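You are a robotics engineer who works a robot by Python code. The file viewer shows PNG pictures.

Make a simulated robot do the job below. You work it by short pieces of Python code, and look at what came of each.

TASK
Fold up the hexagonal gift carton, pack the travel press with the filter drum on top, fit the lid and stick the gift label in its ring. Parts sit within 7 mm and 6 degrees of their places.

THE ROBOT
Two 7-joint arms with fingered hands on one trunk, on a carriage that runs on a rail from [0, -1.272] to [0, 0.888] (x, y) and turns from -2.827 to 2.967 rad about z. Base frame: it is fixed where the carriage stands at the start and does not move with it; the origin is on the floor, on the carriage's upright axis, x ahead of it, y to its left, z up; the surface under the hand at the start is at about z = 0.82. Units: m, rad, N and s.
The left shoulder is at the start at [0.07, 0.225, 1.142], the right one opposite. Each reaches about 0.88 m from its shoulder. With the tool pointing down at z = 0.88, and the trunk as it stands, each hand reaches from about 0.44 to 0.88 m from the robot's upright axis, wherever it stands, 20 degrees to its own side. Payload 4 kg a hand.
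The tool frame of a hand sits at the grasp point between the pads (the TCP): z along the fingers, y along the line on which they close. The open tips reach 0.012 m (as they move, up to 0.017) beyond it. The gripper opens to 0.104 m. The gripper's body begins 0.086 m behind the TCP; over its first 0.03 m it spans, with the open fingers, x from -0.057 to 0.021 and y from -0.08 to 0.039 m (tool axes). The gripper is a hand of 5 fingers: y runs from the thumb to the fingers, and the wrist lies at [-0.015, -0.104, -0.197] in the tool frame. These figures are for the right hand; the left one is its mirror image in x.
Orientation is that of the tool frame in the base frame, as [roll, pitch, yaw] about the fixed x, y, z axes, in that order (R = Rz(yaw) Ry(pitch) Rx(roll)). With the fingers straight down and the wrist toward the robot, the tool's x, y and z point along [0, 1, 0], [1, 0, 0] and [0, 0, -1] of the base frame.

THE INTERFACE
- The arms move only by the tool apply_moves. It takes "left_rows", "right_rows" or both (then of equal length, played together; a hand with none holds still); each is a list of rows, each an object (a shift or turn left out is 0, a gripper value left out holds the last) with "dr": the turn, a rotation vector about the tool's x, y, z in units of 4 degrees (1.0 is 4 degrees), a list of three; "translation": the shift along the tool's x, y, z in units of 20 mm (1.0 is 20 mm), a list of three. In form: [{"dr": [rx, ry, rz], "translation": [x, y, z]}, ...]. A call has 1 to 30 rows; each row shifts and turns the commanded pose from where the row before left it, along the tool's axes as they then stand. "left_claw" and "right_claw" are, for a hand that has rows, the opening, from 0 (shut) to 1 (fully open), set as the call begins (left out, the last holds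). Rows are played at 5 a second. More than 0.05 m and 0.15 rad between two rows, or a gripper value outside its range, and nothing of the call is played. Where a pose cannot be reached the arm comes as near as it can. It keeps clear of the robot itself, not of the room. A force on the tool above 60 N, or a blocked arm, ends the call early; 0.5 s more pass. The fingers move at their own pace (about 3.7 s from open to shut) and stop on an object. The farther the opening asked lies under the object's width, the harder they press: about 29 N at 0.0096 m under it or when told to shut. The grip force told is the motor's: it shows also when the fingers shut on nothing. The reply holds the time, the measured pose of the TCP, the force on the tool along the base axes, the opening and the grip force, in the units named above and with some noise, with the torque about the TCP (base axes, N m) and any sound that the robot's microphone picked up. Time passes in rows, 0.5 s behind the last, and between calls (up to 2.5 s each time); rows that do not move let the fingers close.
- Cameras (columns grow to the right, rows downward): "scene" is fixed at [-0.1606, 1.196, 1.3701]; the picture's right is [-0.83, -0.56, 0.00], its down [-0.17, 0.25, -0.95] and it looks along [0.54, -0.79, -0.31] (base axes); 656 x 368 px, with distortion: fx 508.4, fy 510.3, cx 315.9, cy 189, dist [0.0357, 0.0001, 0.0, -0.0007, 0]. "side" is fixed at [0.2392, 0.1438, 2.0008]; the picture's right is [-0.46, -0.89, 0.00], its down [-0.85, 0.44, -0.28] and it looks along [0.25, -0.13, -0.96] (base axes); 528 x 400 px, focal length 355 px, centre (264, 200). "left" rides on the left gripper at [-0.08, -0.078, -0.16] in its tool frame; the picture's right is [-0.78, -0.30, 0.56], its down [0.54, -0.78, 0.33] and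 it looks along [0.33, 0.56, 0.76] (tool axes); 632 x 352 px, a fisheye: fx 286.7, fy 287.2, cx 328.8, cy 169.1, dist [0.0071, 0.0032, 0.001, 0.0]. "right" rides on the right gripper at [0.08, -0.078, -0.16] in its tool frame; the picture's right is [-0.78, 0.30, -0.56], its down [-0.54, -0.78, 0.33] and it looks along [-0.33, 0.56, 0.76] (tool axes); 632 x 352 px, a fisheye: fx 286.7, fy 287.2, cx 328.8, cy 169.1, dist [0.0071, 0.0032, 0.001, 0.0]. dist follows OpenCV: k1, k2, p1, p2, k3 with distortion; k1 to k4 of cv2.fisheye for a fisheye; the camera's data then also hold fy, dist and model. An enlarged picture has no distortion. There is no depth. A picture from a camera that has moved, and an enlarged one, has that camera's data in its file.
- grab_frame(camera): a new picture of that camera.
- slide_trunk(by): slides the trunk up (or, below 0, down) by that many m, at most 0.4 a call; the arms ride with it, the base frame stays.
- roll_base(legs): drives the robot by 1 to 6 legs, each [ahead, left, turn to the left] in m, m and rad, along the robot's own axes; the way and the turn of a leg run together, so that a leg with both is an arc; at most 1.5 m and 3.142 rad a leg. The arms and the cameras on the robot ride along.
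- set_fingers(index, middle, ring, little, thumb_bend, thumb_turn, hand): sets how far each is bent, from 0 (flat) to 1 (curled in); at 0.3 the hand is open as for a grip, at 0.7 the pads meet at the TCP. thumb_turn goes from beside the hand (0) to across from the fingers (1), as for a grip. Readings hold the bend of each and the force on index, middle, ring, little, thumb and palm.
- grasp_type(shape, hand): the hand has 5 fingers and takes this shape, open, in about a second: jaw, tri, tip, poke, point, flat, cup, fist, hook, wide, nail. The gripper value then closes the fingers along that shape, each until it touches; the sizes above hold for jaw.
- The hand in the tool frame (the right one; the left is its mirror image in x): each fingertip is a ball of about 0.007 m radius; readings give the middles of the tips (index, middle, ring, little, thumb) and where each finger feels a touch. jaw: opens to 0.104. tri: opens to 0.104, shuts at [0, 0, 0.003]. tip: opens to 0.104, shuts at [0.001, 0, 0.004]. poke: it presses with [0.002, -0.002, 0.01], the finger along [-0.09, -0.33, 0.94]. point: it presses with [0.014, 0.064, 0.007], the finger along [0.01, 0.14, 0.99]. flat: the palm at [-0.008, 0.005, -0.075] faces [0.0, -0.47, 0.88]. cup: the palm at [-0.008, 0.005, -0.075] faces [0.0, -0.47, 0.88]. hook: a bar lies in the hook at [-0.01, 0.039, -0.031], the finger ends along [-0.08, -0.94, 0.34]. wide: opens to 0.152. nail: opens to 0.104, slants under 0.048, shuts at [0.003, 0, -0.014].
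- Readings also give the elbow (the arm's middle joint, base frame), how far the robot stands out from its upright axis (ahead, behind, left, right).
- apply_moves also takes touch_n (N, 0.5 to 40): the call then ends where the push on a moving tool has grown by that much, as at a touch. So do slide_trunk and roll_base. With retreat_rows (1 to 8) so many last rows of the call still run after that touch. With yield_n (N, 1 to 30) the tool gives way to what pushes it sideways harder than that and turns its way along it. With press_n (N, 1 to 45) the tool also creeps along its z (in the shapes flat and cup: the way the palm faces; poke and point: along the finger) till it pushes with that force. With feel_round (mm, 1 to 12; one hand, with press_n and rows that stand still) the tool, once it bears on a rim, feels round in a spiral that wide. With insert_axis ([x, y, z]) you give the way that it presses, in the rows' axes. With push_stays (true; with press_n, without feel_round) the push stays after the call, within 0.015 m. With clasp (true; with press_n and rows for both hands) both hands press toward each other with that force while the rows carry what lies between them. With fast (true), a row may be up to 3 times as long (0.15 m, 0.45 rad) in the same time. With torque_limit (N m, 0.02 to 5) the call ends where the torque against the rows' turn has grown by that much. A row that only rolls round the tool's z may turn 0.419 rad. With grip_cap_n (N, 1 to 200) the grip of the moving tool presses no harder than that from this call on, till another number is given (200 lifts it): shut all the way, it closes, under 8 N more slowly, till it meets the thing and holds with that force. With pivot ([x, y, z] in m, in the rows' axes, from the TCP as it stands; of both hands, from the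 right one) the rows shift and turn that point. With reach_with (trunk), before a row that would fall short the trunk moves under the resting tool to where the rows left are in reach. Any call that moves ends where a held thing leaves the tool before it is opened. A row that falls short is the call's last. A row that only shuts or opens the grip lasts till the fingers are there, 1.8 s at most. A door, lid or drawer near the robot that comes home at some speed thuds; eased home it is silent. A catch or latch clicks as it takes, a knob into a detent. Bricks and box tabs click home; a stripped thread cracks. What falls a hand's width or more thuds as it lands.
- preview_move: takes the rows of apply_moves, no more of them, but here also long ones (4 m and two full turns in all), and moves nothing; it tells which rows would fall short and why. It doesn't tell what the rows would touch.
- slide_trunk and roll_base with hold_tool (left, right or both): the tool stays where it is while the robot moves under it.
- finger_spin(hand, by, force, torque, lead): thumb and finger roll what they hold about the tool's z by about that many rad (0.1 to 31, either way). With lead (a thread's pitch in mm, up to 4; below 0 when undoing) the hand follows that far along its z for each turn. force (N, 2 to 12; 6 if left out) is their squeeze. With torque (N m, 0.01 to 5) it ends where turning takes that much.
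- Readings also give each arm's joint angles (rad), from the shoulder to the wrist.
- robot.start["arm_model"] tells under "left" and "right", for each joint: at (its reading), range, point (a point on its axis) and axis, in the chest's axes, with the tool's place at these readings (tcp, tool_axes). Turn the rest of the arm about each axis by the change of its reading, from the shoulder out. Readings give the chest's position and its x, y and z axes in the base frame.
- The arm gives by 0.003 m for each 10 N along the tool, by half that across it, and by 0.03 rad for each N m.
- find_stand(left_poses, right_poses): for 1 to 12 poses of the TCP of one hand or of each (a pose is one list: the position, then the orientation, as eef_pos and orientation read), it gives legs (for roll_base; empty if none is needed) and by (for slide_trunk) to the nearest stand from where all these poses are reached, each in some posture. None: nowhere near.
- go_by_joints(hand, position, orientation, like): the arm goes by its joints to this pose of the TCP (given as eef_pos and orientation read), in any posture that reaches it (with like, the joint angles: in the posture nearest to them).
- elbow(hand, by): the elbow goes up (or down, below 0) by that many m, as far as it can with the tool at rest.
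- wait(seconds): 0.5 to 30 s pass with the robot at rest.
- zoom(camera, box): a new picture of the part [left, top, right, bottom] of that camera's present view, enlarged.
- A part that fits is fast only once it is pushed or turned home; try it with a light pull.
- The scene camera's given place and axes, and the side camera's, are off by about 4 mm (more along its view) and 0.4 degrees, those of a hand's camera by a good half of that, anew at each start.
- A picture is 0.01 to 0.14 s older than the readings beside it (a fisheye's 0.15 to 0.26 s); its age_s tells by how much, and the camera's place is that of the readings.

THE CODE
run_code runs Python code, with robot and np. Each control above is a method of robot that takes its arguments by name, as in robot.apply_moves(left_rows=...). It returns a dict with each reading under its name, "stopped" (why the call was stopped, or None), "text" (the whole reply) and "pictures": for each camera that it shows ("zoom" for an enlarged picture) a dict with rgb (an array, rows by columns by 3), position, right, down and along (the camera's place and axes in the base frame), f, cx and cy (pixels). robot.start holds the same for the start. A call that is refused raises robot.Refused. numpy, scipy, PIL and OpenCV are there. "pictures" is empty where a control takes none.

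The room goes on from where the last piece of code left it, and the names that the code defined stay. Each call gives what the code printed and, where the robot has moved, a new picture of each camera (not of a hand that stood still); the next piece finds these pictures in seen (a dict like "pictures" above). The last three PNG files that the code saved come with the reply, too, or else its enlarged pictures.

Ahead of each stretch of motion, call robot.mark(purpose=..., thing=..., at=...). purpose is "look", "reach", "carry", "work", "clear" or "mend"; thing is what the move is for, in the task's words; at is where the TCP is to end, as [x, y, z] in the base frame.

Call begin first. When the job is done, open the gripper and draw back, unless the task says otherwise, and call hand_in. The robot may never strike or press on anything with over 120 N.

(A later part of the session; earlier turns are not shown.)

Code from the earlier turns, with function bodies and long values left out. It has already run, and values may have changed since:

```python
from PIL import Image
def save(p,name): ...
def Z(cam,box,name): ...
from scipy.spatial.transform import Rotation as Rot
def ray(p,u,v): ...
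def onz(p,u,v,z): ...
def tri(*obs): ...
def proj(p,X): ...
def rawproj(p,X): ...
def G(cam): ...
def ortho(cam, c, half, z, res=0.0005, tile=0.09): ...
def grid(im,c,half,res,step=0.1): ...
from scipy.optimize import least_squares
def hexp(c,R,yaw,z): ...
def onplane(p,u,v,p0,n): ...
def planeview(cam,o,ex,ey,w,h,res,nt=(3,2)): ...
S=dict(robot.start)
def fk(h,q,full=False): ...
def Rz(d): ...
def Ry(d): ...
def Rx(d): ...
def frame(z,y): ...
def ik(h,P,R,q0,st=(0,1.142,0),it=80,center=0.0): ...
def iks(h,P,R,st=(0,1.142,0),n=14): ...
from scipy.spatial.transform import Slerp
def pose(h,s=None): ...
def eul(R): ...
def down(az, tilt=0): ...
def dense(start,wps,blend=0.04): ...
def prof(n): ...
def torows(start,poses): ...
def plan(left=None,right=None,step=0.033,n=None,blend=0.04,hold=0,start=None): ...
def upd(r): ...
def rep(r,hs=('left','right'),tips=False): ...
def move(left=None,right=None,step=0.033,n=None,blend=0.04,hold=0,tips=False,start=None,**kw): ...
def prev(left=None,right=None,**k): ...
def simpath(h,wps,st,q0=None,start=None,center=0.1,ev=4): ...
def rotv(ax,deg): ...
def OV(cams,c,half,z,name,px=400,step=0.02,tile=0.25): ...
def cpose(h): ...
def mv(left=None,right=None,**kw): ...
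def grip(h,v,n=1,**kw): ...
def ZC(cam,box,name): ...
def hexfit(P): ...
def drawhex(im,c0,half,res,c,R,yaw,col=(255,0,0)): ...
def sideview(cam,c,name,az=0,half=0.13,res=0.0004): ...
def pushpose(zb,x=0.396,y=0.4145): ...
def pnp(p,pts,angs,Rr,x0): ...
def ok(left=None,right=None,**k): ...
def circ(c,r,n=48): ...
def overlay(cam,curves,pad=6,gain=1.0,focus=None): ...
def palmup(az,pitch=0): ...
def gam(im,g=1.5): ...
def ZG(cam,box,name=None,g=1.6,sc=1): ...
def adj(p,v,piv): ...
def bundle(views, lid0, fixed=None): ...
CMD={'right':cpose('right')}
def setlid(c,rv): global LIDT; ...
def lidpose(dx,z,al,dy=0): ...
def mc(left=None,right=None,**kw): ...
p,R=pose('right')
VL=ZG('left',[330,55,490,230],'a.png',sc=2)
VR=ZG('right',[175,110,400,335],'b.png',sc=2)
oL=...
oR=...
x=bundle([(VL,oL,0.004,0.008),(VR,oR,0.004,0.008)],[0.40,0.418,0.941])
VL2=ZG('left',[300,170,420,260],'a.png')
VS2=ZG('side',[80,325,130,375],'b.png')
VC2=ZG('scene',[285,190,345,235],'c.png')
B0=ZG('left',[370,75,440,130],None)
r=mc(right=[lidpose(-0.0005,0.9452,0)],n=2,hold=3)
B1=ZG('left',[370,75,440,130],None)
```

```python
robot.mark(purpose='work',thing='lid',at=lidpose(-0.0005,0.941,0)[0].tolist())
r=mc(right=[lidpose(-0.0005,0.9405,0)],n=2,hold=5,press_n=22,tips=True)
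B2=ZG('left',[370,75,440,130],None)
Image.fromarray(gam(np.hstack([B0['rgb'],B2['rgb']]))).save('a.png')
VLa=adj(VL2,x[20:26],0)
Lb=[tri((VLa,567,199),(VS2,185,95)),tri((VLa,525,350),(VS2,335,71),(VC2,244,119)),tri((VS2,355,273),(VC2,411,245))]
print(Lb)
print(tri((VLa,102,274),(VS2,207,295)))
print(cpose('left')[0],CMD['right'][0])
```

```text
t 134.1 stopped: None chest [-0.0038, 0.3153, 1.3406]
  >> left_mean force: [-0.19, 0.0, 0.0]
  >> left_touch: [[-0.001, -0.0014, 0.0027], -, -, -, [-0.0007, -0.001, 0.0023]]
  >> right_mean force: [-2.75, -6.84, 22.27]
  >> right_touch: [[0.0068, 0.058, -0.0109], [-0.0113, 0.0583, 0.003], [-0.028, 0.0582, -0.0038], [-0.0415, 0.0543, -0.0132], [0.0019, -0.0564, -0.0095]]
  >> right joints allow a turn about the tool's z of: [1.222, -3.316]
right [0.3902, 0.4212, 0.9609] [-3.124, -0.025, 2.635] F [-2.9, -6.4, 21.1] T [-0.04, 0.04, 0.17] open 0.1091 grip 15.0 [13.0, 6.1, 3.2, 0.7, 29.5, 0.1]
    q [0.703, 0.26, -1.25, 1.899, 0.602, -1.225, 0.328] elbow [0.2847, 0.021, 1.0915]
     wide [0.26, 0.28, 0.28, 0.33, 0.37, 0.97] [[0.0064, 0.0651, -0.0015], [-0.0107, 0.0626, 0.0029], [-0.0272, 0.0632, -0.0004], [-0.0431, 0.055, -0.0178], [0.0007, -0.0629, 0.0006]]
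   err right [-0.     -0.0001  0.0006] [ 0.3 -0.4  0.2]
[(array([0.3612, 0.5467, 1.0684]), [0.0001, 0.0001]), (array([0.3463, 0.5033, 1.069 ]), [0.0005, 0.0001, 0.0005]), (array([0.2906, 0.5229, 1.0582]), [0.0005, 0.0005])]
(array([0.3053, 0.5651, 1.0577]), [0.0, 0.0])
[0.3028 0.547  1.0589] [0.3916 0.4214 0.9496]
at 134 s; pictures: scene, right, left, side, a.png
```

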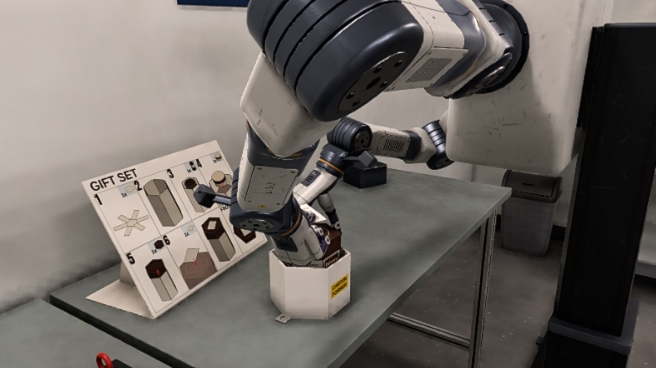

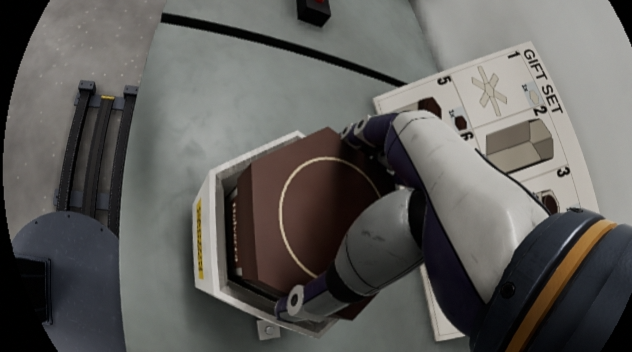

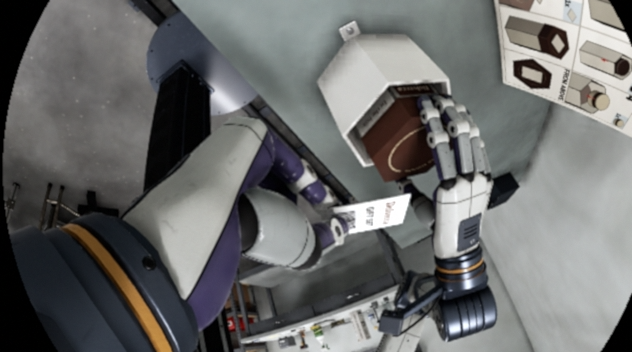

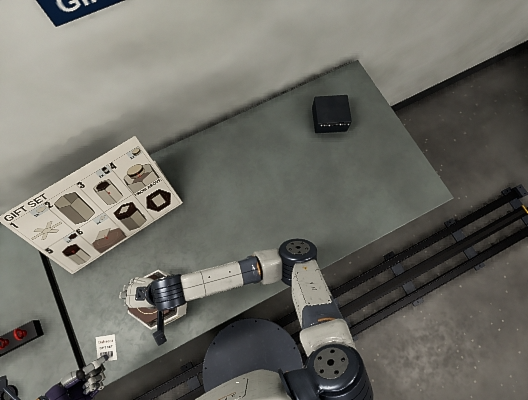

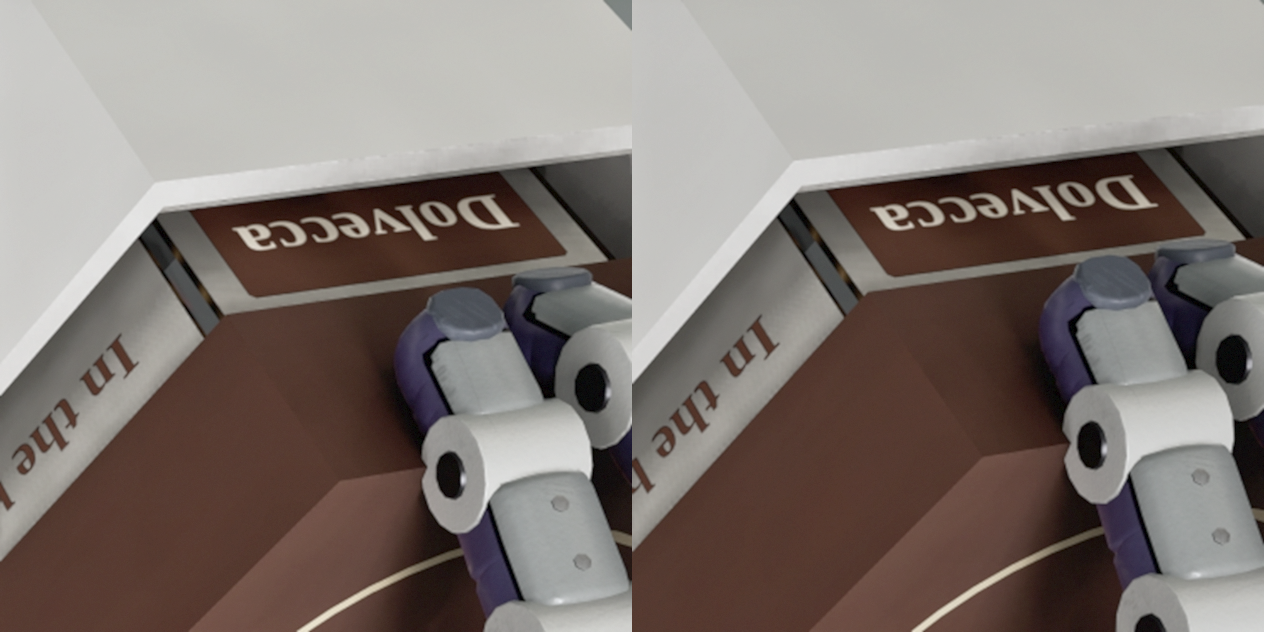

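```python
robot.mark(purpose='clear',thing='lid',at=[0.435,0.35,1.025])
CMD['right']=(np.r_[lidpose(-0.0005,0.94,0)[0][:2],CMD['right'][0][2]],lidpose(0,0.94,0)[1])
r=mc(right=[lidpose(-0.0005,0.9408,0)],n=2)
r=grip('right',0.9)
CMD['right']=cpose('right');p,R=CMD['right']
if S['right_finger_force']<1 and max(S['right_finger forces'])<0.6:
    W=[(p+[0,0,0.045],R),([0.44,0.345,1.025],down(90))]
    if ok(right=W,blend=0.015):
        r=mc(right=W,blend=0.015)
        r=upd(robot.grasp_type(shape='point',hand='right'));rep(r,['right'],True)
ims=OV(['side','left'],(0.398,0.418),0.09,0.9725,'a.png',px=600);Image.fromarray(gam(np.hstack(ims))).save('a.png')
```

```text
t 134.9 stopped: None chest [-0.0003, 0.317, 1.3411]
  >> left_touch: [[-0.0008, -0.0011, 0.0036], -, -, -, [-0.0014, -0.0008, 0.0026]]
  >> right_touch: [[0.0072, 0.0579, -0.0106], [-0.0107, 0.0578, 0.0029], [-0.0274, 0.0581, -0.0044], -, [0.0022, -0.0566, -0.0078]]
  >> right joints allow a turn about the tool's z of: [1.396, -3.316]
right [0.3904, 0.4222, 0.9606] [-3.118, -0.029, 2.638] F [-1.8, -2.6, 2.6] T [-0.03, 0.04, 0.1] open 0.1095 grip 15.2 [12.2, 6.1, 3.2, 0.2, 25.0, 0.0]
    q [0.707, 0.26, -1.246, 1.904, 0.613, -1.236, 0.328] elbow [0.2883, 0.0203, 1.094]
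   err right [ 0.0002  0.0009 -0.    ] [ 0.1 -0.   0.4]
t 136.7 stopped: None chest [-0.0, 0.3173, 1.3413]
  >> left_mean force: [-0.02, 0.04, 0.05]
  >> left_touch: [[-0.0006, -0.0015, 0.0028], -, -, -, [-0.0012, -0.0008, 0.0021]]
  >> right_mean force: [-0.22, -0.4, 0.26]
  >> right joints allow a turn about the tool's z of: [1.222, -3.316]
right [0.3903, 0.4221, 0.9606] [-3.116, -0.031, 2.639] F [-0.2, -0.6, 0.5] T [0.03, -0.04, -0.01] open 0.1376 grip 0.0 [0.1, 0.1, 0.0, 0.1, 0.0, 0.1]
    q [0.707, 0.26, -1.246, 1.906, 0.613, -1.237, 0.328] elbow [0.2883, 0.0203, 1.094]
     wide [0.2, 0.2, 0.19, 0.09, 0.0, 1.0] [[0.0063, 0.0755, -0.0075], [-0.0126, 0.0756, -0.0068], [-0.0282, 0.0754, -0.0096], [-0.0439, 0.0718, -0.0309], [0.0001, -0.0763, -0.0075]]
t 138.6 stopped: None chest [-0.0, 0.3172, 1.3413]
  >> left_touch: [[-0.0007, -0.0015, 0.003], -, -, -, [-0.0011, -0.0011, 0.0022]]
  >> right joints allow a turn about the tool's z of: [1.745, -2.967]
right [0.4384, 0.3441, 1.0261] [-3.137, 0.001, 3.134] F [-0.1, 0.2, 0.1] T [-0.01, -0.01, -0.01] open 0.137 grip 0.0 [0.1, 0.0, 0.0, 0.0, 0.0, 0.0]
    q [0.901, 0.443, -1.117, 1.847, 1.253, -1.23, -0.394] elbow [0.3186, -0.0414, 1.1521]
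   err right [-0.0016 -0.0009  0.0011] [-0.3 -0.1 -0.4]
t 140.2 stopped: None chest [0.0001, 0.3172, 1.3413]
  >> left_touch: [[-0.0013, -0.001, 0.0016], -, -, -, [-0.0012, -0.0011, 0.002]]
right [0.4384, 0.3445, 1.0261] [-3.137, 0.001, 3.132] F [-0.3, 0.4, -0.5] T [0.01, 0.0, -0.03] open 0.0002 grip 0.0 [0.0, 0.0, 0.1, 0.0, 0.1, 0.1]
    q [0.901, 0.442, -1.117, 1.847, 1.251, -1.23, -0.391] elbow [0.3186, -0.0414, 1.1521]
     point [0.26, 0.96, 0.96, 0.96, 0.97, 0.59] [[0.0138, 0.0664, -0.0021], [-0.0098, -0.0082, -0.0526], [-0.0253, -0.0102, -0.0572], [-0.0371, -0.0098, -0.0611], [0.0184, 0.0333, -0.0271]]
at 140 s; pictures: scene, right, left, side, a.png
```

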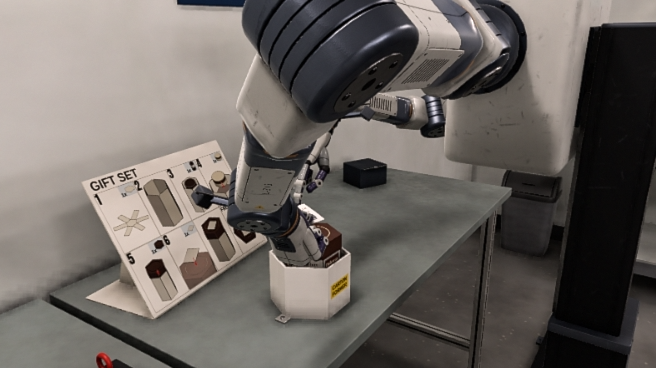

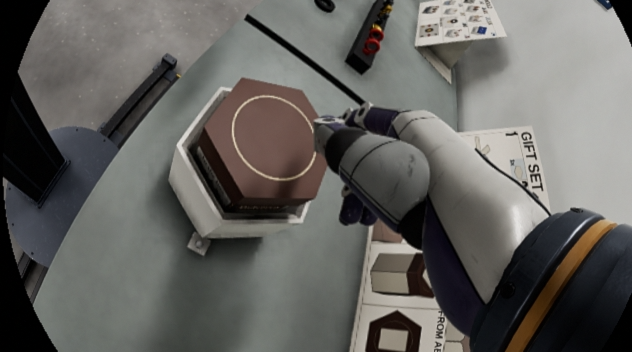

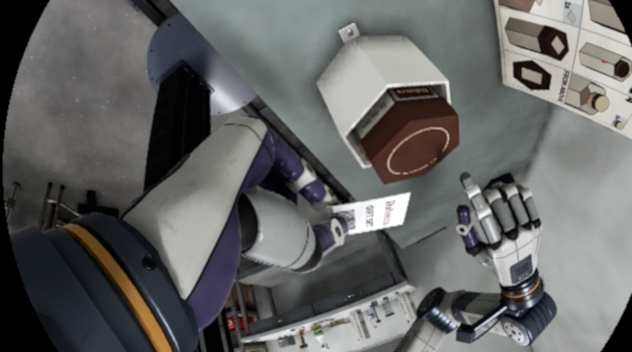

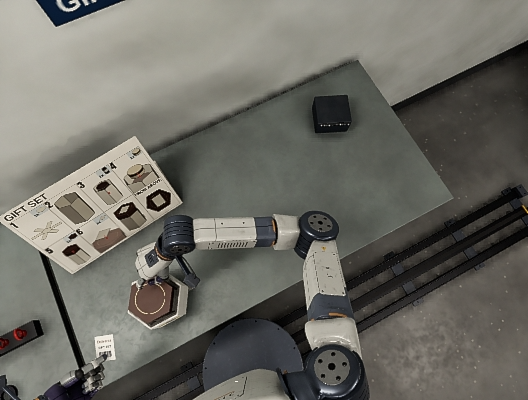

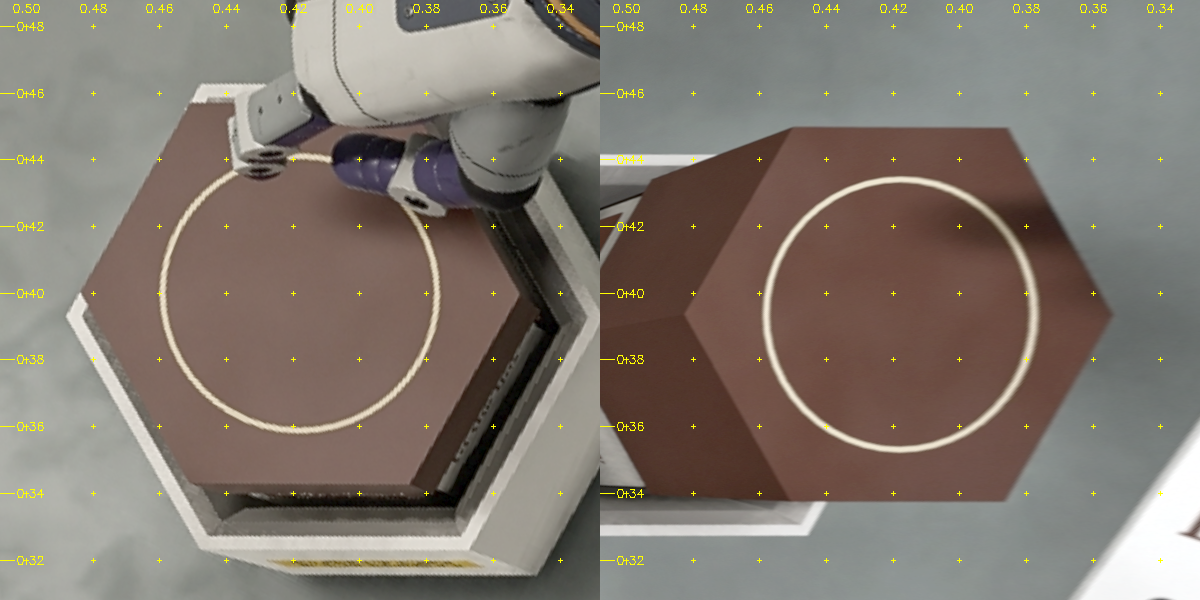

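```python
WO=np.array([0.003,0,0])
LC=np.array([[0.3612,0.5467,1.0684],[0.3463,0.5033,1.069],[0.2906,0.5229,1.0582],[0.3053,0.5651,1.0577]])
def labframe(LC):
    ex=(LC[0]+LC[1]-LC[2]-LC[3]);ex/=np.linalg.norm(ex);ey=LC[0]+LC[3]-LC[1]-LC[2];ey-=ex*(ex@ey);ey/=np.linalg.norm(ey)
    return (LC[0]+LC[1])/2,np.stack([ex,ey,np.cross(ex,ey)],1)
CMD['left']=cpose('left');print(CMD['left'][0])
def setlab(o,F):
    global LABT
    p,R=CMD['left'];LABT=(R.T@(o-WO-p),R.T@F)
setlab(*labframe(LC));print(LABT[0])
RING=np.array([0.398,0.4175,0.9725])
def labpose(dx,dz,th):
    R=Rz(-0.15)@Ry(th)@LABT[1].T;return (RING+[dx,0,dz]-WO-R@LABT[0],R)
WL=[labpose(0.012,0.035,20),labpose(0.0305,0.008,34)]
WL[0]=(WL[0][0]+[0,0.025,0],WL[0][1])
print(WL[0][0],WL[1][0])
q=simpath('left',WL,(0.317,1.341,0),ev=3)
prev(left=WL)
p,R=pose('right');print(p+np.array(S['right_fingertips'])@R.T)
```

```text
[0.3029 0.547  1.0589]
[-0.0427 -0.0097  0.0307]
[0.3569 0.448  1.0256] [0.3813 0.423  1.0102]
[0.3  0.55 1.06] [ 0.84  1.73 -1.62  2.26  2.45 -0.55  1.37] e0.000 m0.25 [0.04 0.88 1.36]
[0.33 0.5  1.04] [ 0.73  1.57 -1.42  2.33  1.95 -0.5   2.23] e0.000 m0.19 [0.09 0.88 1.33]
[0.35 0.46 1.03] [ 0.76  1.35 -1.35  2.31  1.61 -0.66  2.93] e0.000 m0.07 [0.14 0.87 1.28]
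[0.36 0.44 1.02] [ 0.79  1.27 -1.34  2.27  1.62 -0.74  3.  ] e0.011 m0.00 [0.16 0.86 1.26]
[0.37 0.43 1.02] [ 0.87  1.2  -1.39  2.21  1.69 -0.8   3.  ] e0.026 m0.00 [0.18 0.85 1.25]
[0.38 0.42 1.01] [ 1.    1.13 -1.51  2.13  1.8  -0.82  3.  ] e0.028 m0.00 [0.21 0.84 1.25]
10 every row is in reach
left fingertips at the last pose, as now bent (base frame): [[0.382, 0.422, 1.005], [0.357, 0.47, 1.038], [0.346, 0.468, 1.051], [0.338, 0.467, 1.061], [0.386, 0.423, 1.013]]
[[0.4252 0.411  1.0279]
 [0.4481 0.3364 1.0787]
 [0.4635 0.3343 1.0834]
 [0.4753 0.3346 1.0873]
 [0.4203 0.3781 1.053 ]]
at 140 s; pictures: scene, side
```

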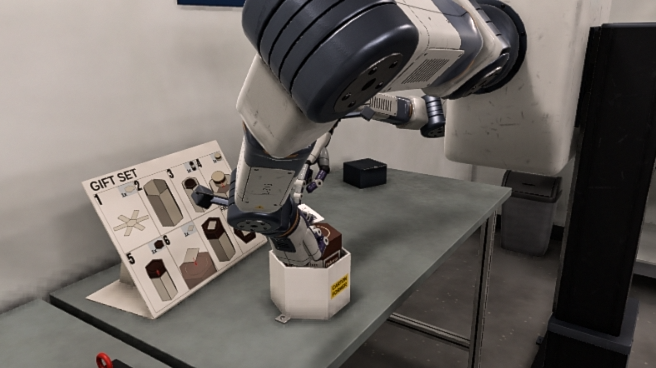

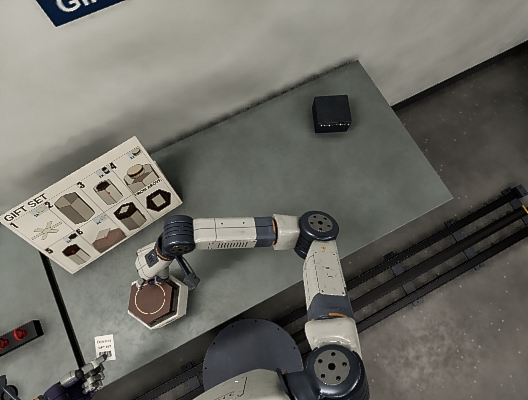

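```python
WL[0]=labpose(0.008,0.022,22);WL[0]=(WL[0][0]+[0,0.03,0],WL[0][1])
rows,PP=plan(left=WL,start={'left':CMD['left']},n=40)
p,R=pose('right');tips=(p+np.array(S['right_fingertips'])@R.T)[[0,4]]
g=np.array([[a,b,0] for a in np.linspace(-0.06,0,7) for b in np.linspace(-0.023,0.023,5)])
hand=np.array([[-0.002,0.003,0.003],[-0.003,0.016,-0.009],[-0.007,0.027,-0.036],[0.009,0.028,-0.035],[-0.012,0.035,-0.086],[0.046,0.03,-0.085]])
dm=[];hz=[]
for pp,RR in PP['left']:
    L=pp+RR@LABT[0]+g@(RR@LABT[1]).T;dm.append(min(np.linalg.norm(L-t,axis=1).min() for t in tips));hz.append((pp+hand@RR.T)[:,2].min())
print(min(dm),min(hz))
robot.mark(purpose='carry',thing='gift label',at=labpose(0.0305,0,34)[0].tolist())
if min(dm)>0.02 and min(hz)>0.989 and ok(left=WL,n=12):
    r=mc(left=WL,n=12,tips=True)
    VL=ZG('left',[290,100,480,290],'a.png',sc=2,g=1.2);VR=ZG('right',[190,65,340,215],'b.png',sc=2,g=1.2);VS=ZG('side',[118,270,182,326],'c.png',sc=2,g=1.2)
```

```text
0.039603129405783685 0.9989944580072558
t 143.4 stopped: None chest [-0.0001, 0.3173, 1.3413]
  >> left_touch: [[0.0009, -0.0018, -0.0018], -, -, -, [0.0016, -0.0001, -0.0013]]
  >> right_touch: [[0.0163, 0.0668, -0.0206], -, -, -, -]
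  >> left joints allow a turn about the tool's z of: [0.175, -1.047]
left [0.3809, 0.4206, 1.0108] [-2.04, -0.642, -2.471] F [-0.4, 1.0, 0.3] T [0.0, 0.0, 0.07] open 0.0017 grip 15.0 [13.4, 0.0, 0.0, 0.1, 12.4, 0.0]
    q [1.417, 1.108, -2.004, 2.133, 1.963, -0.635, 3.007] elbow [0.2389, 0.8349, 1.3091]
     tip [0.73, 1.0, 1.0, 1.0, 0.69, 1.0] [[-0.003, -0.0032, 0.0003], [0.0086, -0.0024, -0.0588], [0.0247, -0.0032, -0.0651], [0.0367, -0.0064, -0.0711], [0.0073, 0.0005, -0.0009]]
   err left [-0.0004 -0.0024  0.0006] [-0.1  0.2 -0.1]
at 143 s; pictures: scene, right, left, side, a.png, b.png, c.png
```

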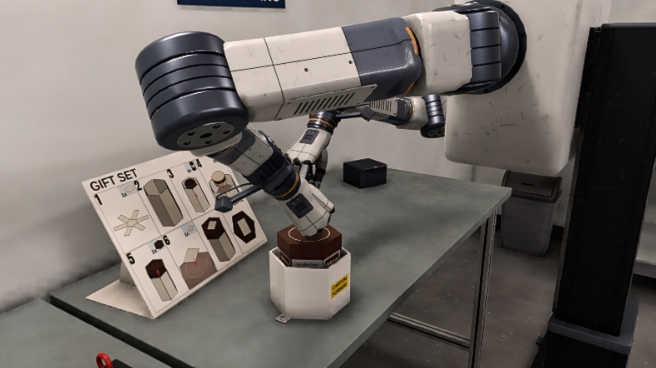

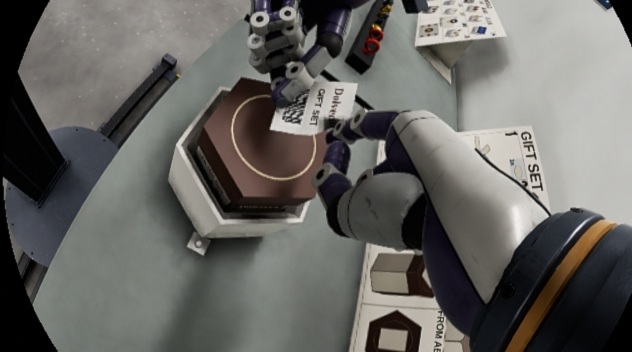

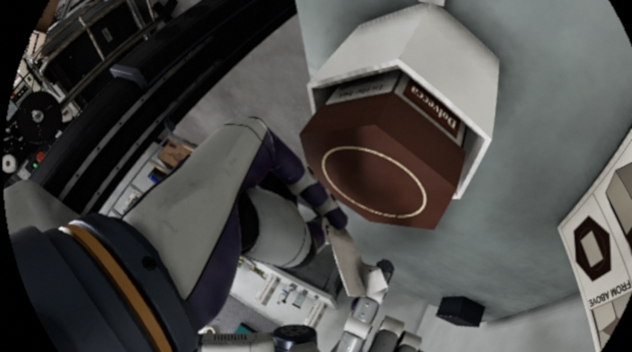

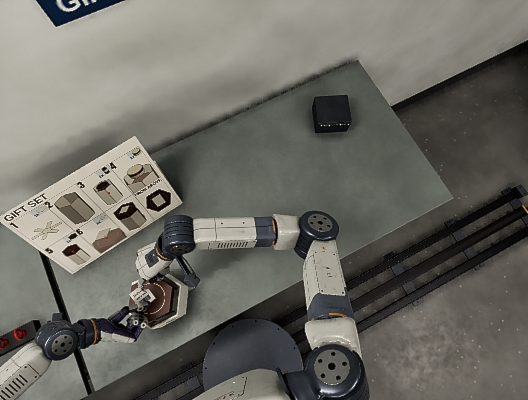

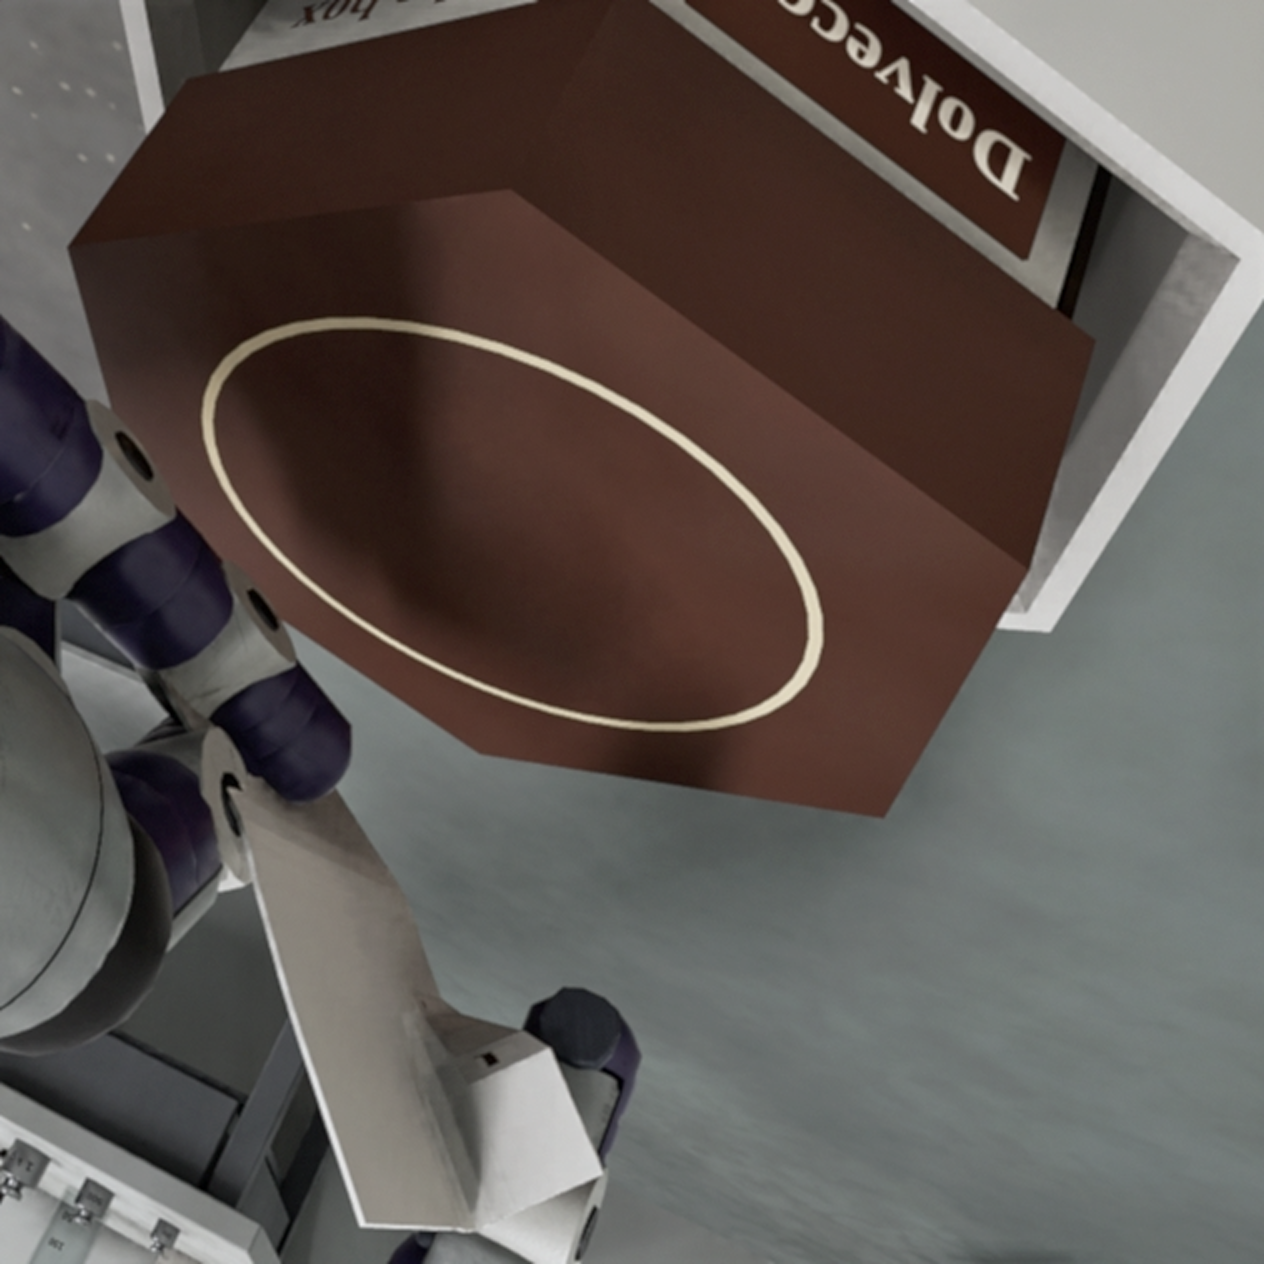

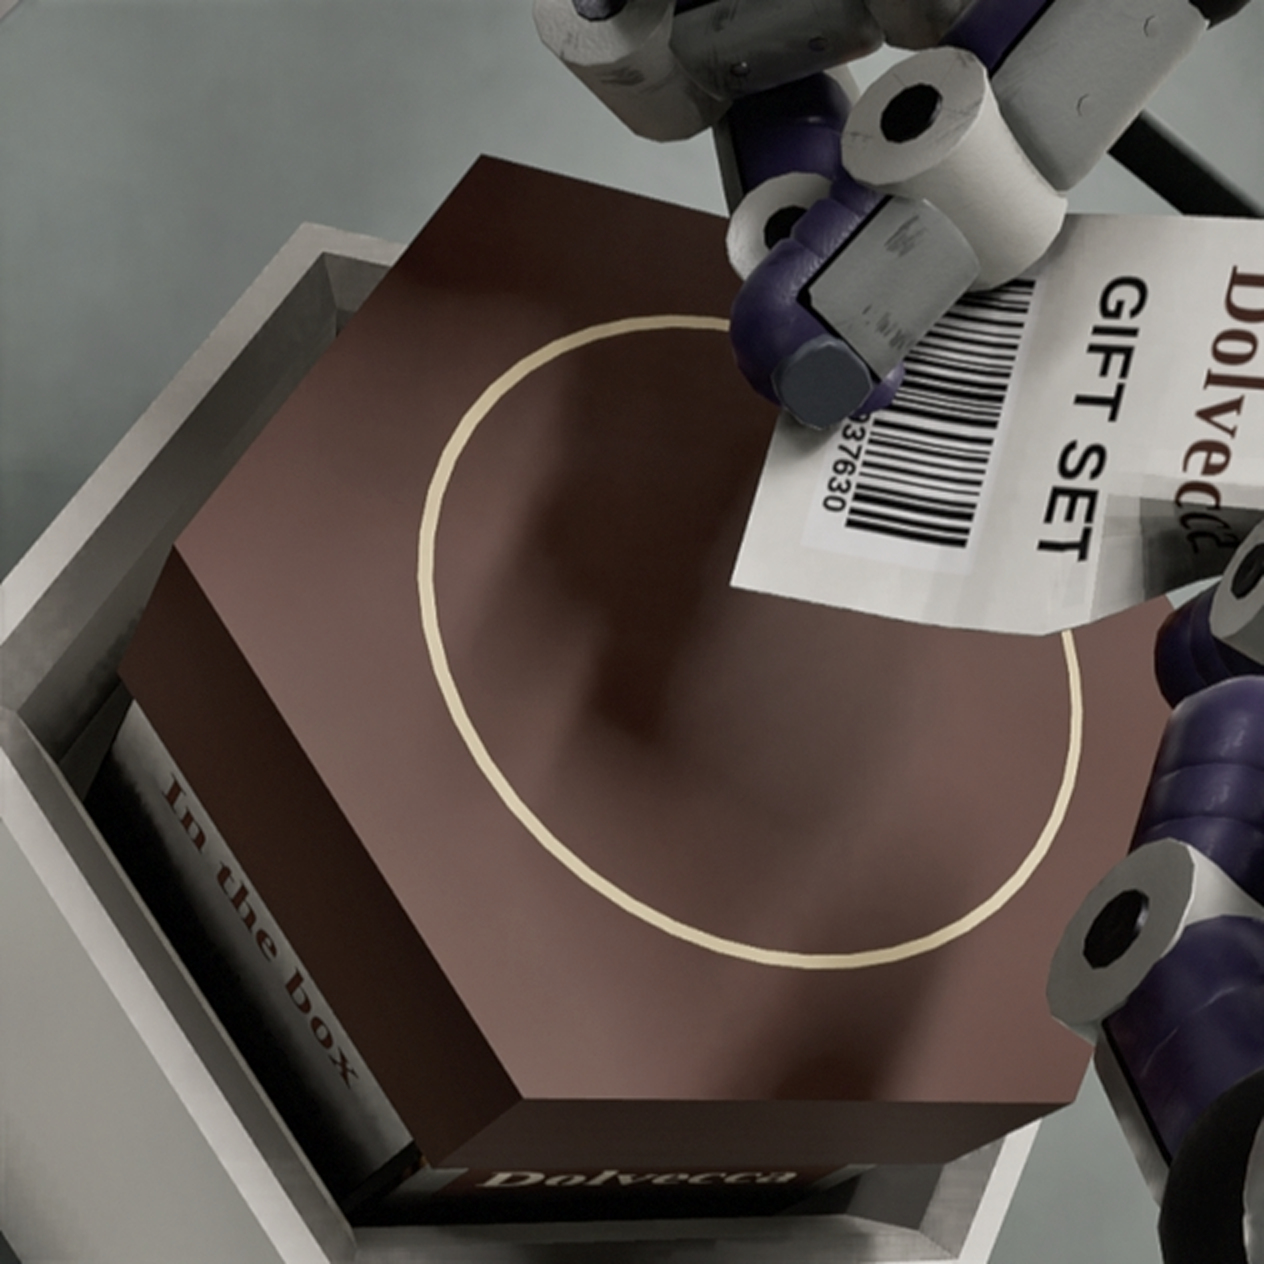

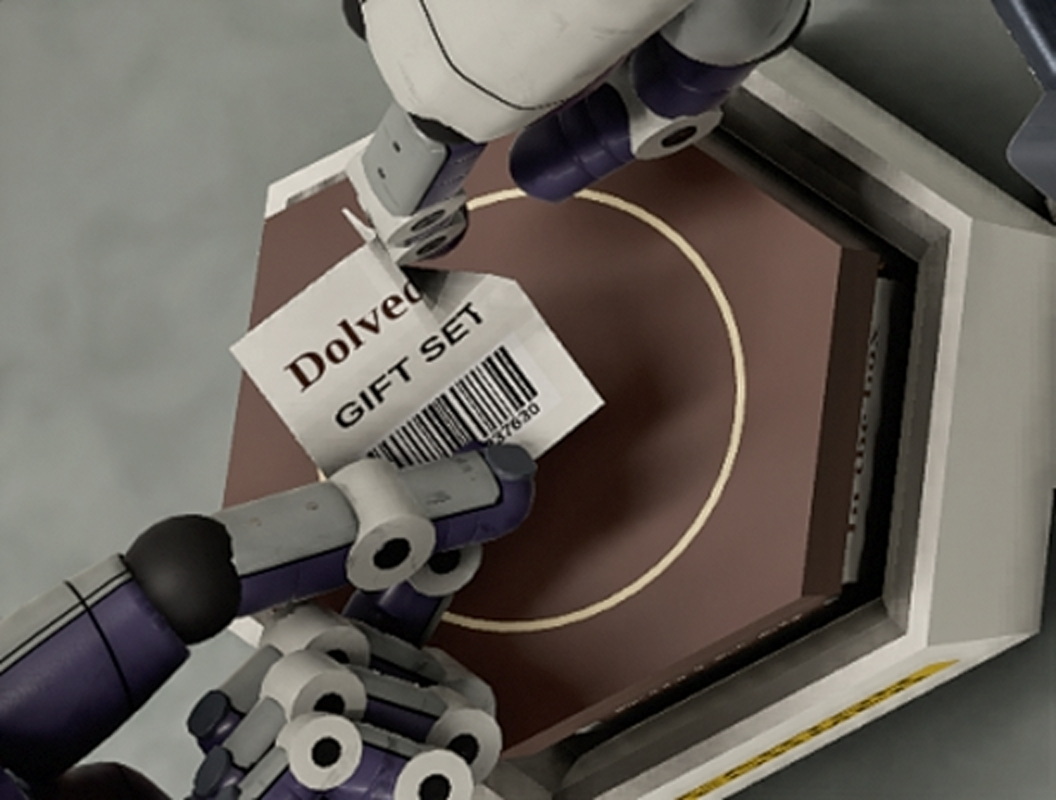

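```python
VL2=ZG('left',[300,200,400,310],'a.png',g=1.8,sc=1.5);VR2=ZG('right',[255,50,365,145],'b.png',g=1.6,sc=1.5);VS2=ZG('side',[125,280,160,316],'c.png',g=1.6,sc=1.5)
print(r['text'])
```

```text
time_s: 143.4
left_eef_pos: [0.3809, 0.4206, 1.0108]
left_orientation: [-2.04, -0.642, -2.471]
left_contact_force: [-0.4, 1.0, 0.3]
left_torque: [0.0, 0.0, 0.07]
left_opening: 0.0017
left_finger_force: 15.0
left_shape: tip
left_bend: [0.73, 1.0, 1.0, 1.0, 0.69, 1.0]
left_finger forces: [13.4, 0.0, 0.0, 0.1, 12.4, 0.0]
left_fingertips: [[-0.003, -0.0032, 0.0003], [0.0086, -0.0024, -0.0588], [0.0247, -0.0032, -0.0651], [0.0367, -0.0064, -0.0711], [0.0073, 0.0005, -0.0009]]
left_touch: [[0.0009, -0.0018, -0.0018], -, -, -, [0.0016, -0.0001, -0.0013]]
left_joint angles: [1.417, 1.108, -2.004, 2.133, 1.963, -0.635, 3.007]
left_elbow: [0.2389, 0.8349, 1.3091]
right_eef_pos: [0.4383, 0.3446, 1.0264]
right_orientation: [-3.137, 0.001, 3.132]
right_contact_force: [0.0, 1.0, 0.3]
right_torque: [0.0, 0.01, -0.01]
right_opening: 0.0961
right_finger_force: 0.1
right_shape: point
right_bend: [0.29, 1.0, 1.0, 1.0, 0.99, 0.87]
right_finger forces: [0.4, 0.0, 0.0, 0.0, 0.0, 0.0]
right_fingertips: [[0.0122, 0.062, -0.0007], [-0.0099, -0.007, -0.0579], [-0.0245, -0.0095, -0.0629], [-0.0373, -0.0098, -0.0664], [0.0181, 0.031, -0.0268]]
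right_touch: [[0.0163, 0.0668, -0.0206], -, -, -, -]
right_joint angles: [0.902, 0.442, -1.117, 1.847, 1.251, -1.23, -0.391]
right_elbow: [0.3186, -0.0414, 1.1521]
left joints allow a turn about the tool's z of: [0.175, -1.047]
trunk travel left (down, up): [-0.836, 0.104]
robot x, y, heading: [-0.0022, 0.3194, -0.01]
stands out: [0.502, 0.228, 0.792, 1.811]
chest position: [-0.0001, 0.3173, 1.3413]
chest axes: [[0.9999, -0.0108, 0.0001], [0.0108, 0.9999, 0.0], [-0.0001, 0.0001, 1.0]]
at 143 s; pictures: a.png, b.png, c.png
```

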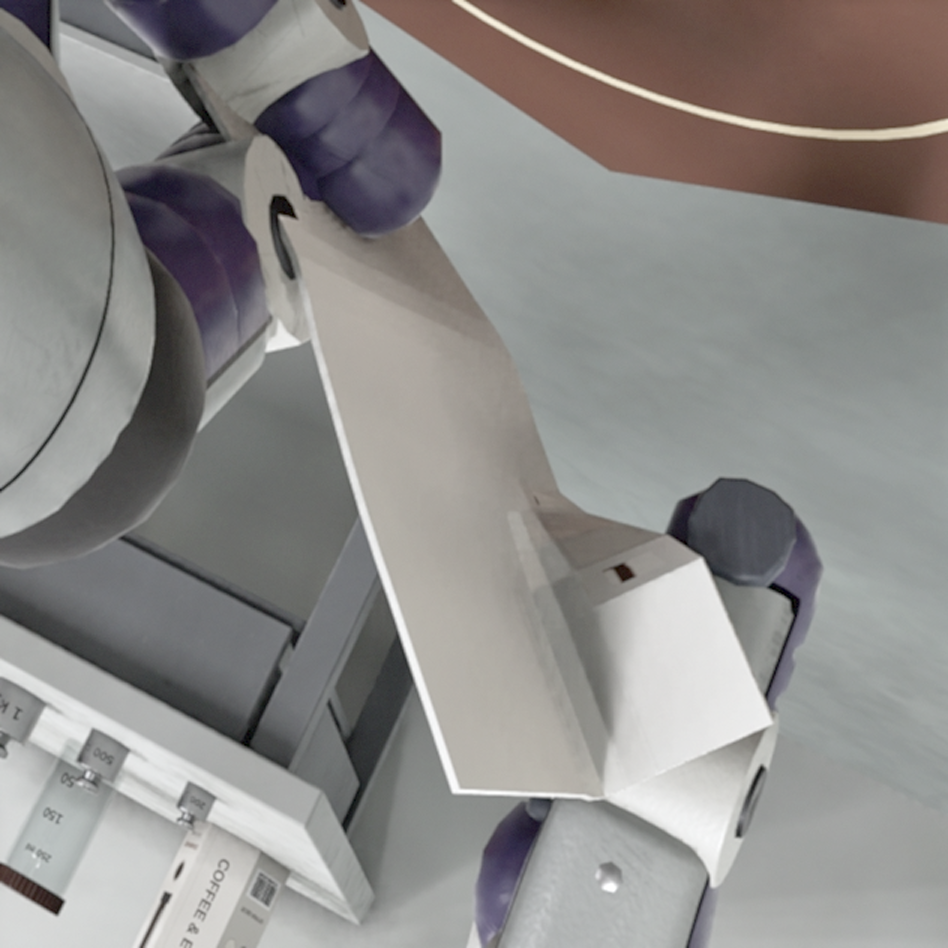

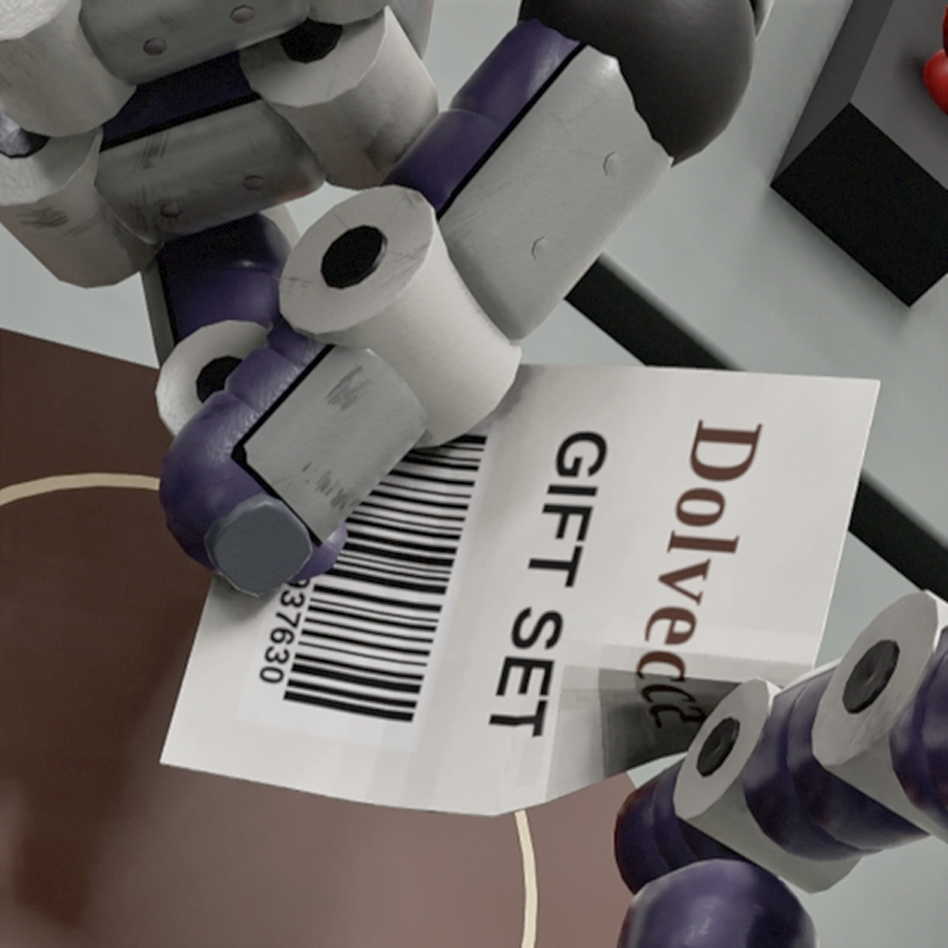

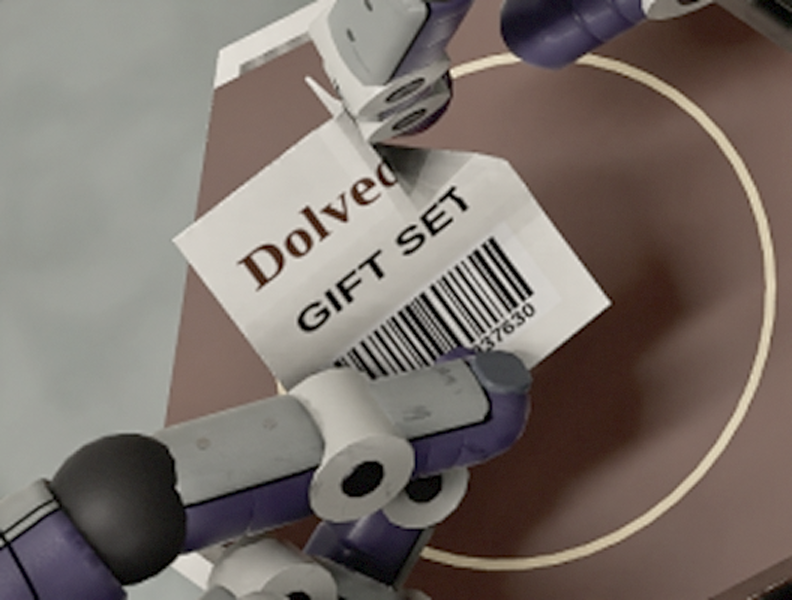

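```python
def calib(p,obs):
    X=np.array([RING+0.0658*Rz(a-0.15)[:,0] for a in obs]);uv=np.array(list(obs.values()))
    s=least_squares(lambda v:np.r_[(proj(adj(p,v,0),X)-uv).ravel()/2,v[:3]/0.005,v[3:]/0.006],np.zeros(6),x_scale=0.001)
    print('calib',s.x,np.abs(s.fun).max().round(1));return s.x
vl=calib(VL,{150:(68,246),90:(512,188),30:(1030,566),330:(885,818),270:(480,754)})
vr=calib(VR,{90:(482,153),150:(174,544),210:(524,1099),270:(1075,1102)})
A=adj(VL2,vl,0);B=adj(VR2,vr,0)
fl=tri((A,452,793),(B,880,380),(VS2,172,240));nr=tri((B,160,764),(VS2,612,303));f23=tri((A,603,797),(VS2,335,115));mr=tri((B,495,816),(VS2,505,158))
print(fl,nr,f23,mr,sep='\n')
ey=fl[0]-f23[0];print(np.linalg.norm(ey));ey/=np.linalg.norm(ey)
d=fl[0]-nr[0];print('across',d@ey);ex=d-ey*(d@ey);print('along',np.linalg.norm(ex));ex/=np.linalg.norm(ex);print(ex,ey,np.cross(ex,ey))
nl=onplane(A,281,214,fl[0],ey);print('near left',nl)
p,R=cpose('left');T=p+WO+np.array([[-0.003,-0.0032,0.0003],[0.0073,0.0005,-0.0009],[0.0012,-0.001,-0.0015]])@R.T;print(T)
F=np.stack([ex,ey,np.cross(ex,ey)],1);print((T-(nl+nr[0])/2)@F)
```

```text
calib [ 0.0051  0.0031  0.0011 -0.0023 -0.0023  0.0054] 1.0
calib [-0.0824  0.0615 -0.0107  0.0879  0.1142 -0.905 ] 150.8
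(array([0.4208, 0.4221, 1.0561]), [0.0044, 0.018, 0.0168])
(array([0.3847, 0.4078, 0.9931]), [0.0095, 0.0095])
(array([0.4268, 0.4126, 1.0477]), [0.0001, 0.0001])
(array([0.4203, 0.4067, 0.9835]), [0.0015, 0.0015])
0.014009164868088899
across 0.03207963093700938
along 0.06674198528609444
[ 0.7452 -0.1118  0.6574] [-0.4252  0.6798  0.5976] [-0.5137 -0.7248  0.4591]
near left [0.3864 0.4314 1.0211]
[[0.3879 0.4237 1.0112]
 [0.3784 0.4197 1.0152]
 [0.3831 0.4232 1.0128]]
[[ 0.004   0.0043 -0.0023]
 [-0.      0.0079  0.0073]
 [ 0.0015  0.0069  0.0013]]
at 143 s; pictures: scene, side
```

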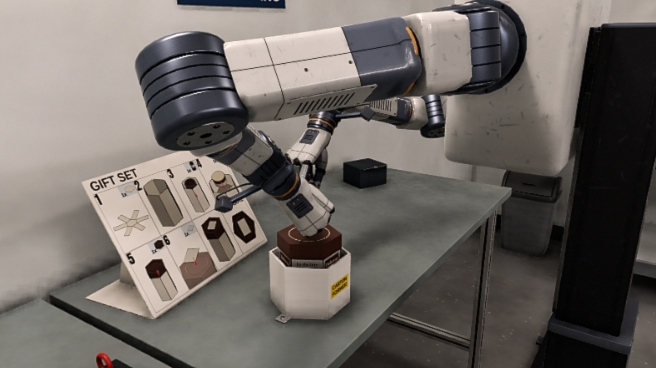

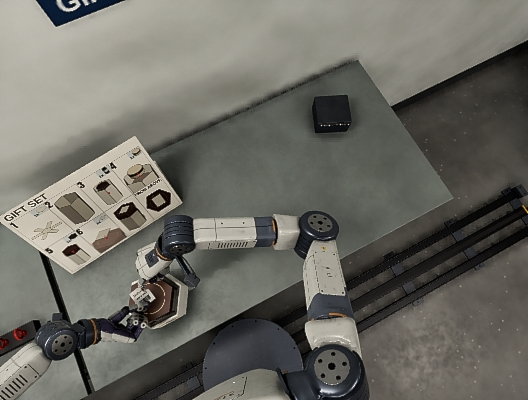

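```python
vr=calib(VR,{150:(482,153),210:(174,544),270:(524,1099),330:(1075,1102)})
B=adj(VR2,vr,0)
fl=tri((A,452,793),(B,880,380),(VS2,172,240));nr=tri((B,160,764),(VS2,612,303));f23=tri((A,603,797),(VS2,335,115));mr=tri((B,495,816),(VS2,505,158))
print(fl,nr,f23,mr,sep='\n')
ey=fl[0]-f23[0];print(np.linalg.norm(ey));ey/=np.linalg.norm(ey)
d=fl[0]-nr[0];print('across',d@ey);ex=d-ey*(d@ey);print('along',np.linalg.norm(ex));ex/=np.linalg.norm(ex);print(ex,ey,np.cross(ex,ey))
nl=onplane(A,281,214,fl[0],ey);print('near left',nl)
F=np.stack([ex,ey,np.cross(ex,ey)],1);print((T-(nl+nr[0])/2)@F)
for n,s,t in (('G',(580,455),(312,315)),('T',(520,715),(460,197)),('D',(726,445),(260,272)),('bar1',(284,698),(530,290)),('bar2',(412,721),(494,238))): print(n,tri((B,*s),(VS2,*t)))
```

```text
calib [ 0.0066  0.0006 -0.0038 -0.002  -0.0015 -0.0031] 1.3
(array([0.4188, 0.4394, 1.0562]), [0.0002, 0.0005, 0.0006])
(array([0.3867, 0.3961, 1.0044]), [0.0003, 0.0003])
(array([0.4268, 0.4126, 1.0477]), [0.0001, 0.0001])
(array([0.4122, 0.3977, 1.0243]), [0.0005, 0.0005])
0.029236553259554477
across 0.04594624466925625
along 0.05897240870528533
[0.7566 0.0198 0.6536] [-0.2729  0.9179  0.2881] [-0.5942 -0.3964  0.6999]
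near left [0.3891 0.4406 1.0242]
[[-0.0019  0.004  -0.0043]
 [-0.0066  0.0041  0.0057]
 [-0.0045  0.0053 -0.0001]]
G (array([0.4023, 0.4311, 1.0341]), [0.0004, 0.0004])
T (array([0.4091, 0.4051, 1.029 ]), [0.0005, 0.0005])
D (array([0.4109, 0.4327, 1.0446]), [0.0002, 0.0002])
bar1 (array([0.3931, 0.4052, 1.0115]), [0.0008, 0.0008])
bar2 (array([0.4025, 0.4052, 1.0195]), [0.0003, 0.0003])
at 143 s; pictures: none, as the robot has not moved
```

```python
def rgrip(F,lean=15):
    a=np.radians(lean);return frame(-np.cos(a)*F[:,0]+np.sin(a)*F[:,1],-F[:,2])
F0=Rz(0)@F
Fm=Rot.from_matrix([F,Ry(-43)]).mean().as_matrix()
RG=rgrip(Fm)
CMD['right']=cpose('right');p,R=CMD['right'];sl=Slerp([0,1],Rot.from_matrix([R,RG]))
PG=np.array([0.423,0.415,1.05])-0.045*RG[:,2];print(PG)
WR=[([0.450,0.322,1.029],R),([0.485,0.355,1.065],sl(0.5).as_matrix()),(PG,RG)]
q=simpath('right',WR,(0.317,1.341,0),ev=5)
q=simpath('right',[([0.418,0.417,1.044],RG),([0.412,0.417,1.0],rgrip(Ry(-35)))],(0.317,1.341,0),q,(PG,RG),ev=2)
rows,PP=plan(right=WR,start={'right':CMD['right']},n=30,blend=0.015)
tipsR=np.array(S['right_fingertips'])[[0,4]]
L=np.array([nr[0]+a*ex+b*ey for a in np.linspace(0,0.06,7) for b in np.linspace(0,0.045,5)])
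print([round(float(min(np.linalg.norm(L-t,axis=1).min() for t in pp+WO+tipsR@RR.T)),3) for pp,RR in PP['right']])
print(ok(right=WR,blend=0.015))
```

```text
[0.457  0.4039 1.0773]
[0.44 0.34 1.03] [ 0.91  0.46 -1.13  1.86  1.26 -1.22 -0.38] e0.000 m0.65 [ 0.32 -0.04  1.16]
[0.47 0.34 1.05] [ 1.05  0.42 -1.17  1.72  1.33 -1.3  -0.  ] e0.000 m0.71 [ 0.35 -0.03  1.19]
[0.48 0.36 1.07] [ 1.19  0.32 -1.26  1.54  1.43 -1.38  0.47] e0.000 m0.63 [0.38 0.   1.22]
[0.46 0.39 1.07] [ 1.27  0.25 -1.36  1.45  1.55 -1.42  0.98] e0.000 m0.59 [0.39 0.03 1.25]
[0.46 0.4  1.08] [ 1.29  0.23 -1.39  1.43  1.61 -1.43  1.18] e0.000 m0.58 [0.39 0.03 1.25]
[0.46 0.4  1.08] [ 1.3   0.23 -1.4   1.43  1.62 -1.42  1.18] e0.000 m0.59 [0.39 0.03 1.25]
[0.42 0.42 1.04] [ 1.25  0.22 -1.47  1.5   1.57 -1.36  1.29] e0.000 m0.62 [0.39 0.04 1.24]
[0.41 0.42 1.  ] [ 1.21  0.17 -1.53  1.41  1.58 -1.39  1.4 ] e0.000 m0.57 [0.39 0.05 1.22]
[0.014, 0.017, 0.021, 0.023, 0.027, 0.031, 0.036, 0.042, 0.048, 0.053, 0.059, 0.064, 0.07, 0.075, 0.08, 0.084, 0.084, 0.085, 0.085, 0.084, 0.084, 0.084, 0.083, 0.083, 0.082, 0.081, 0.079, 0.078, 0.077, 0.076]
True
at 143 s; pictures: scene, side
```

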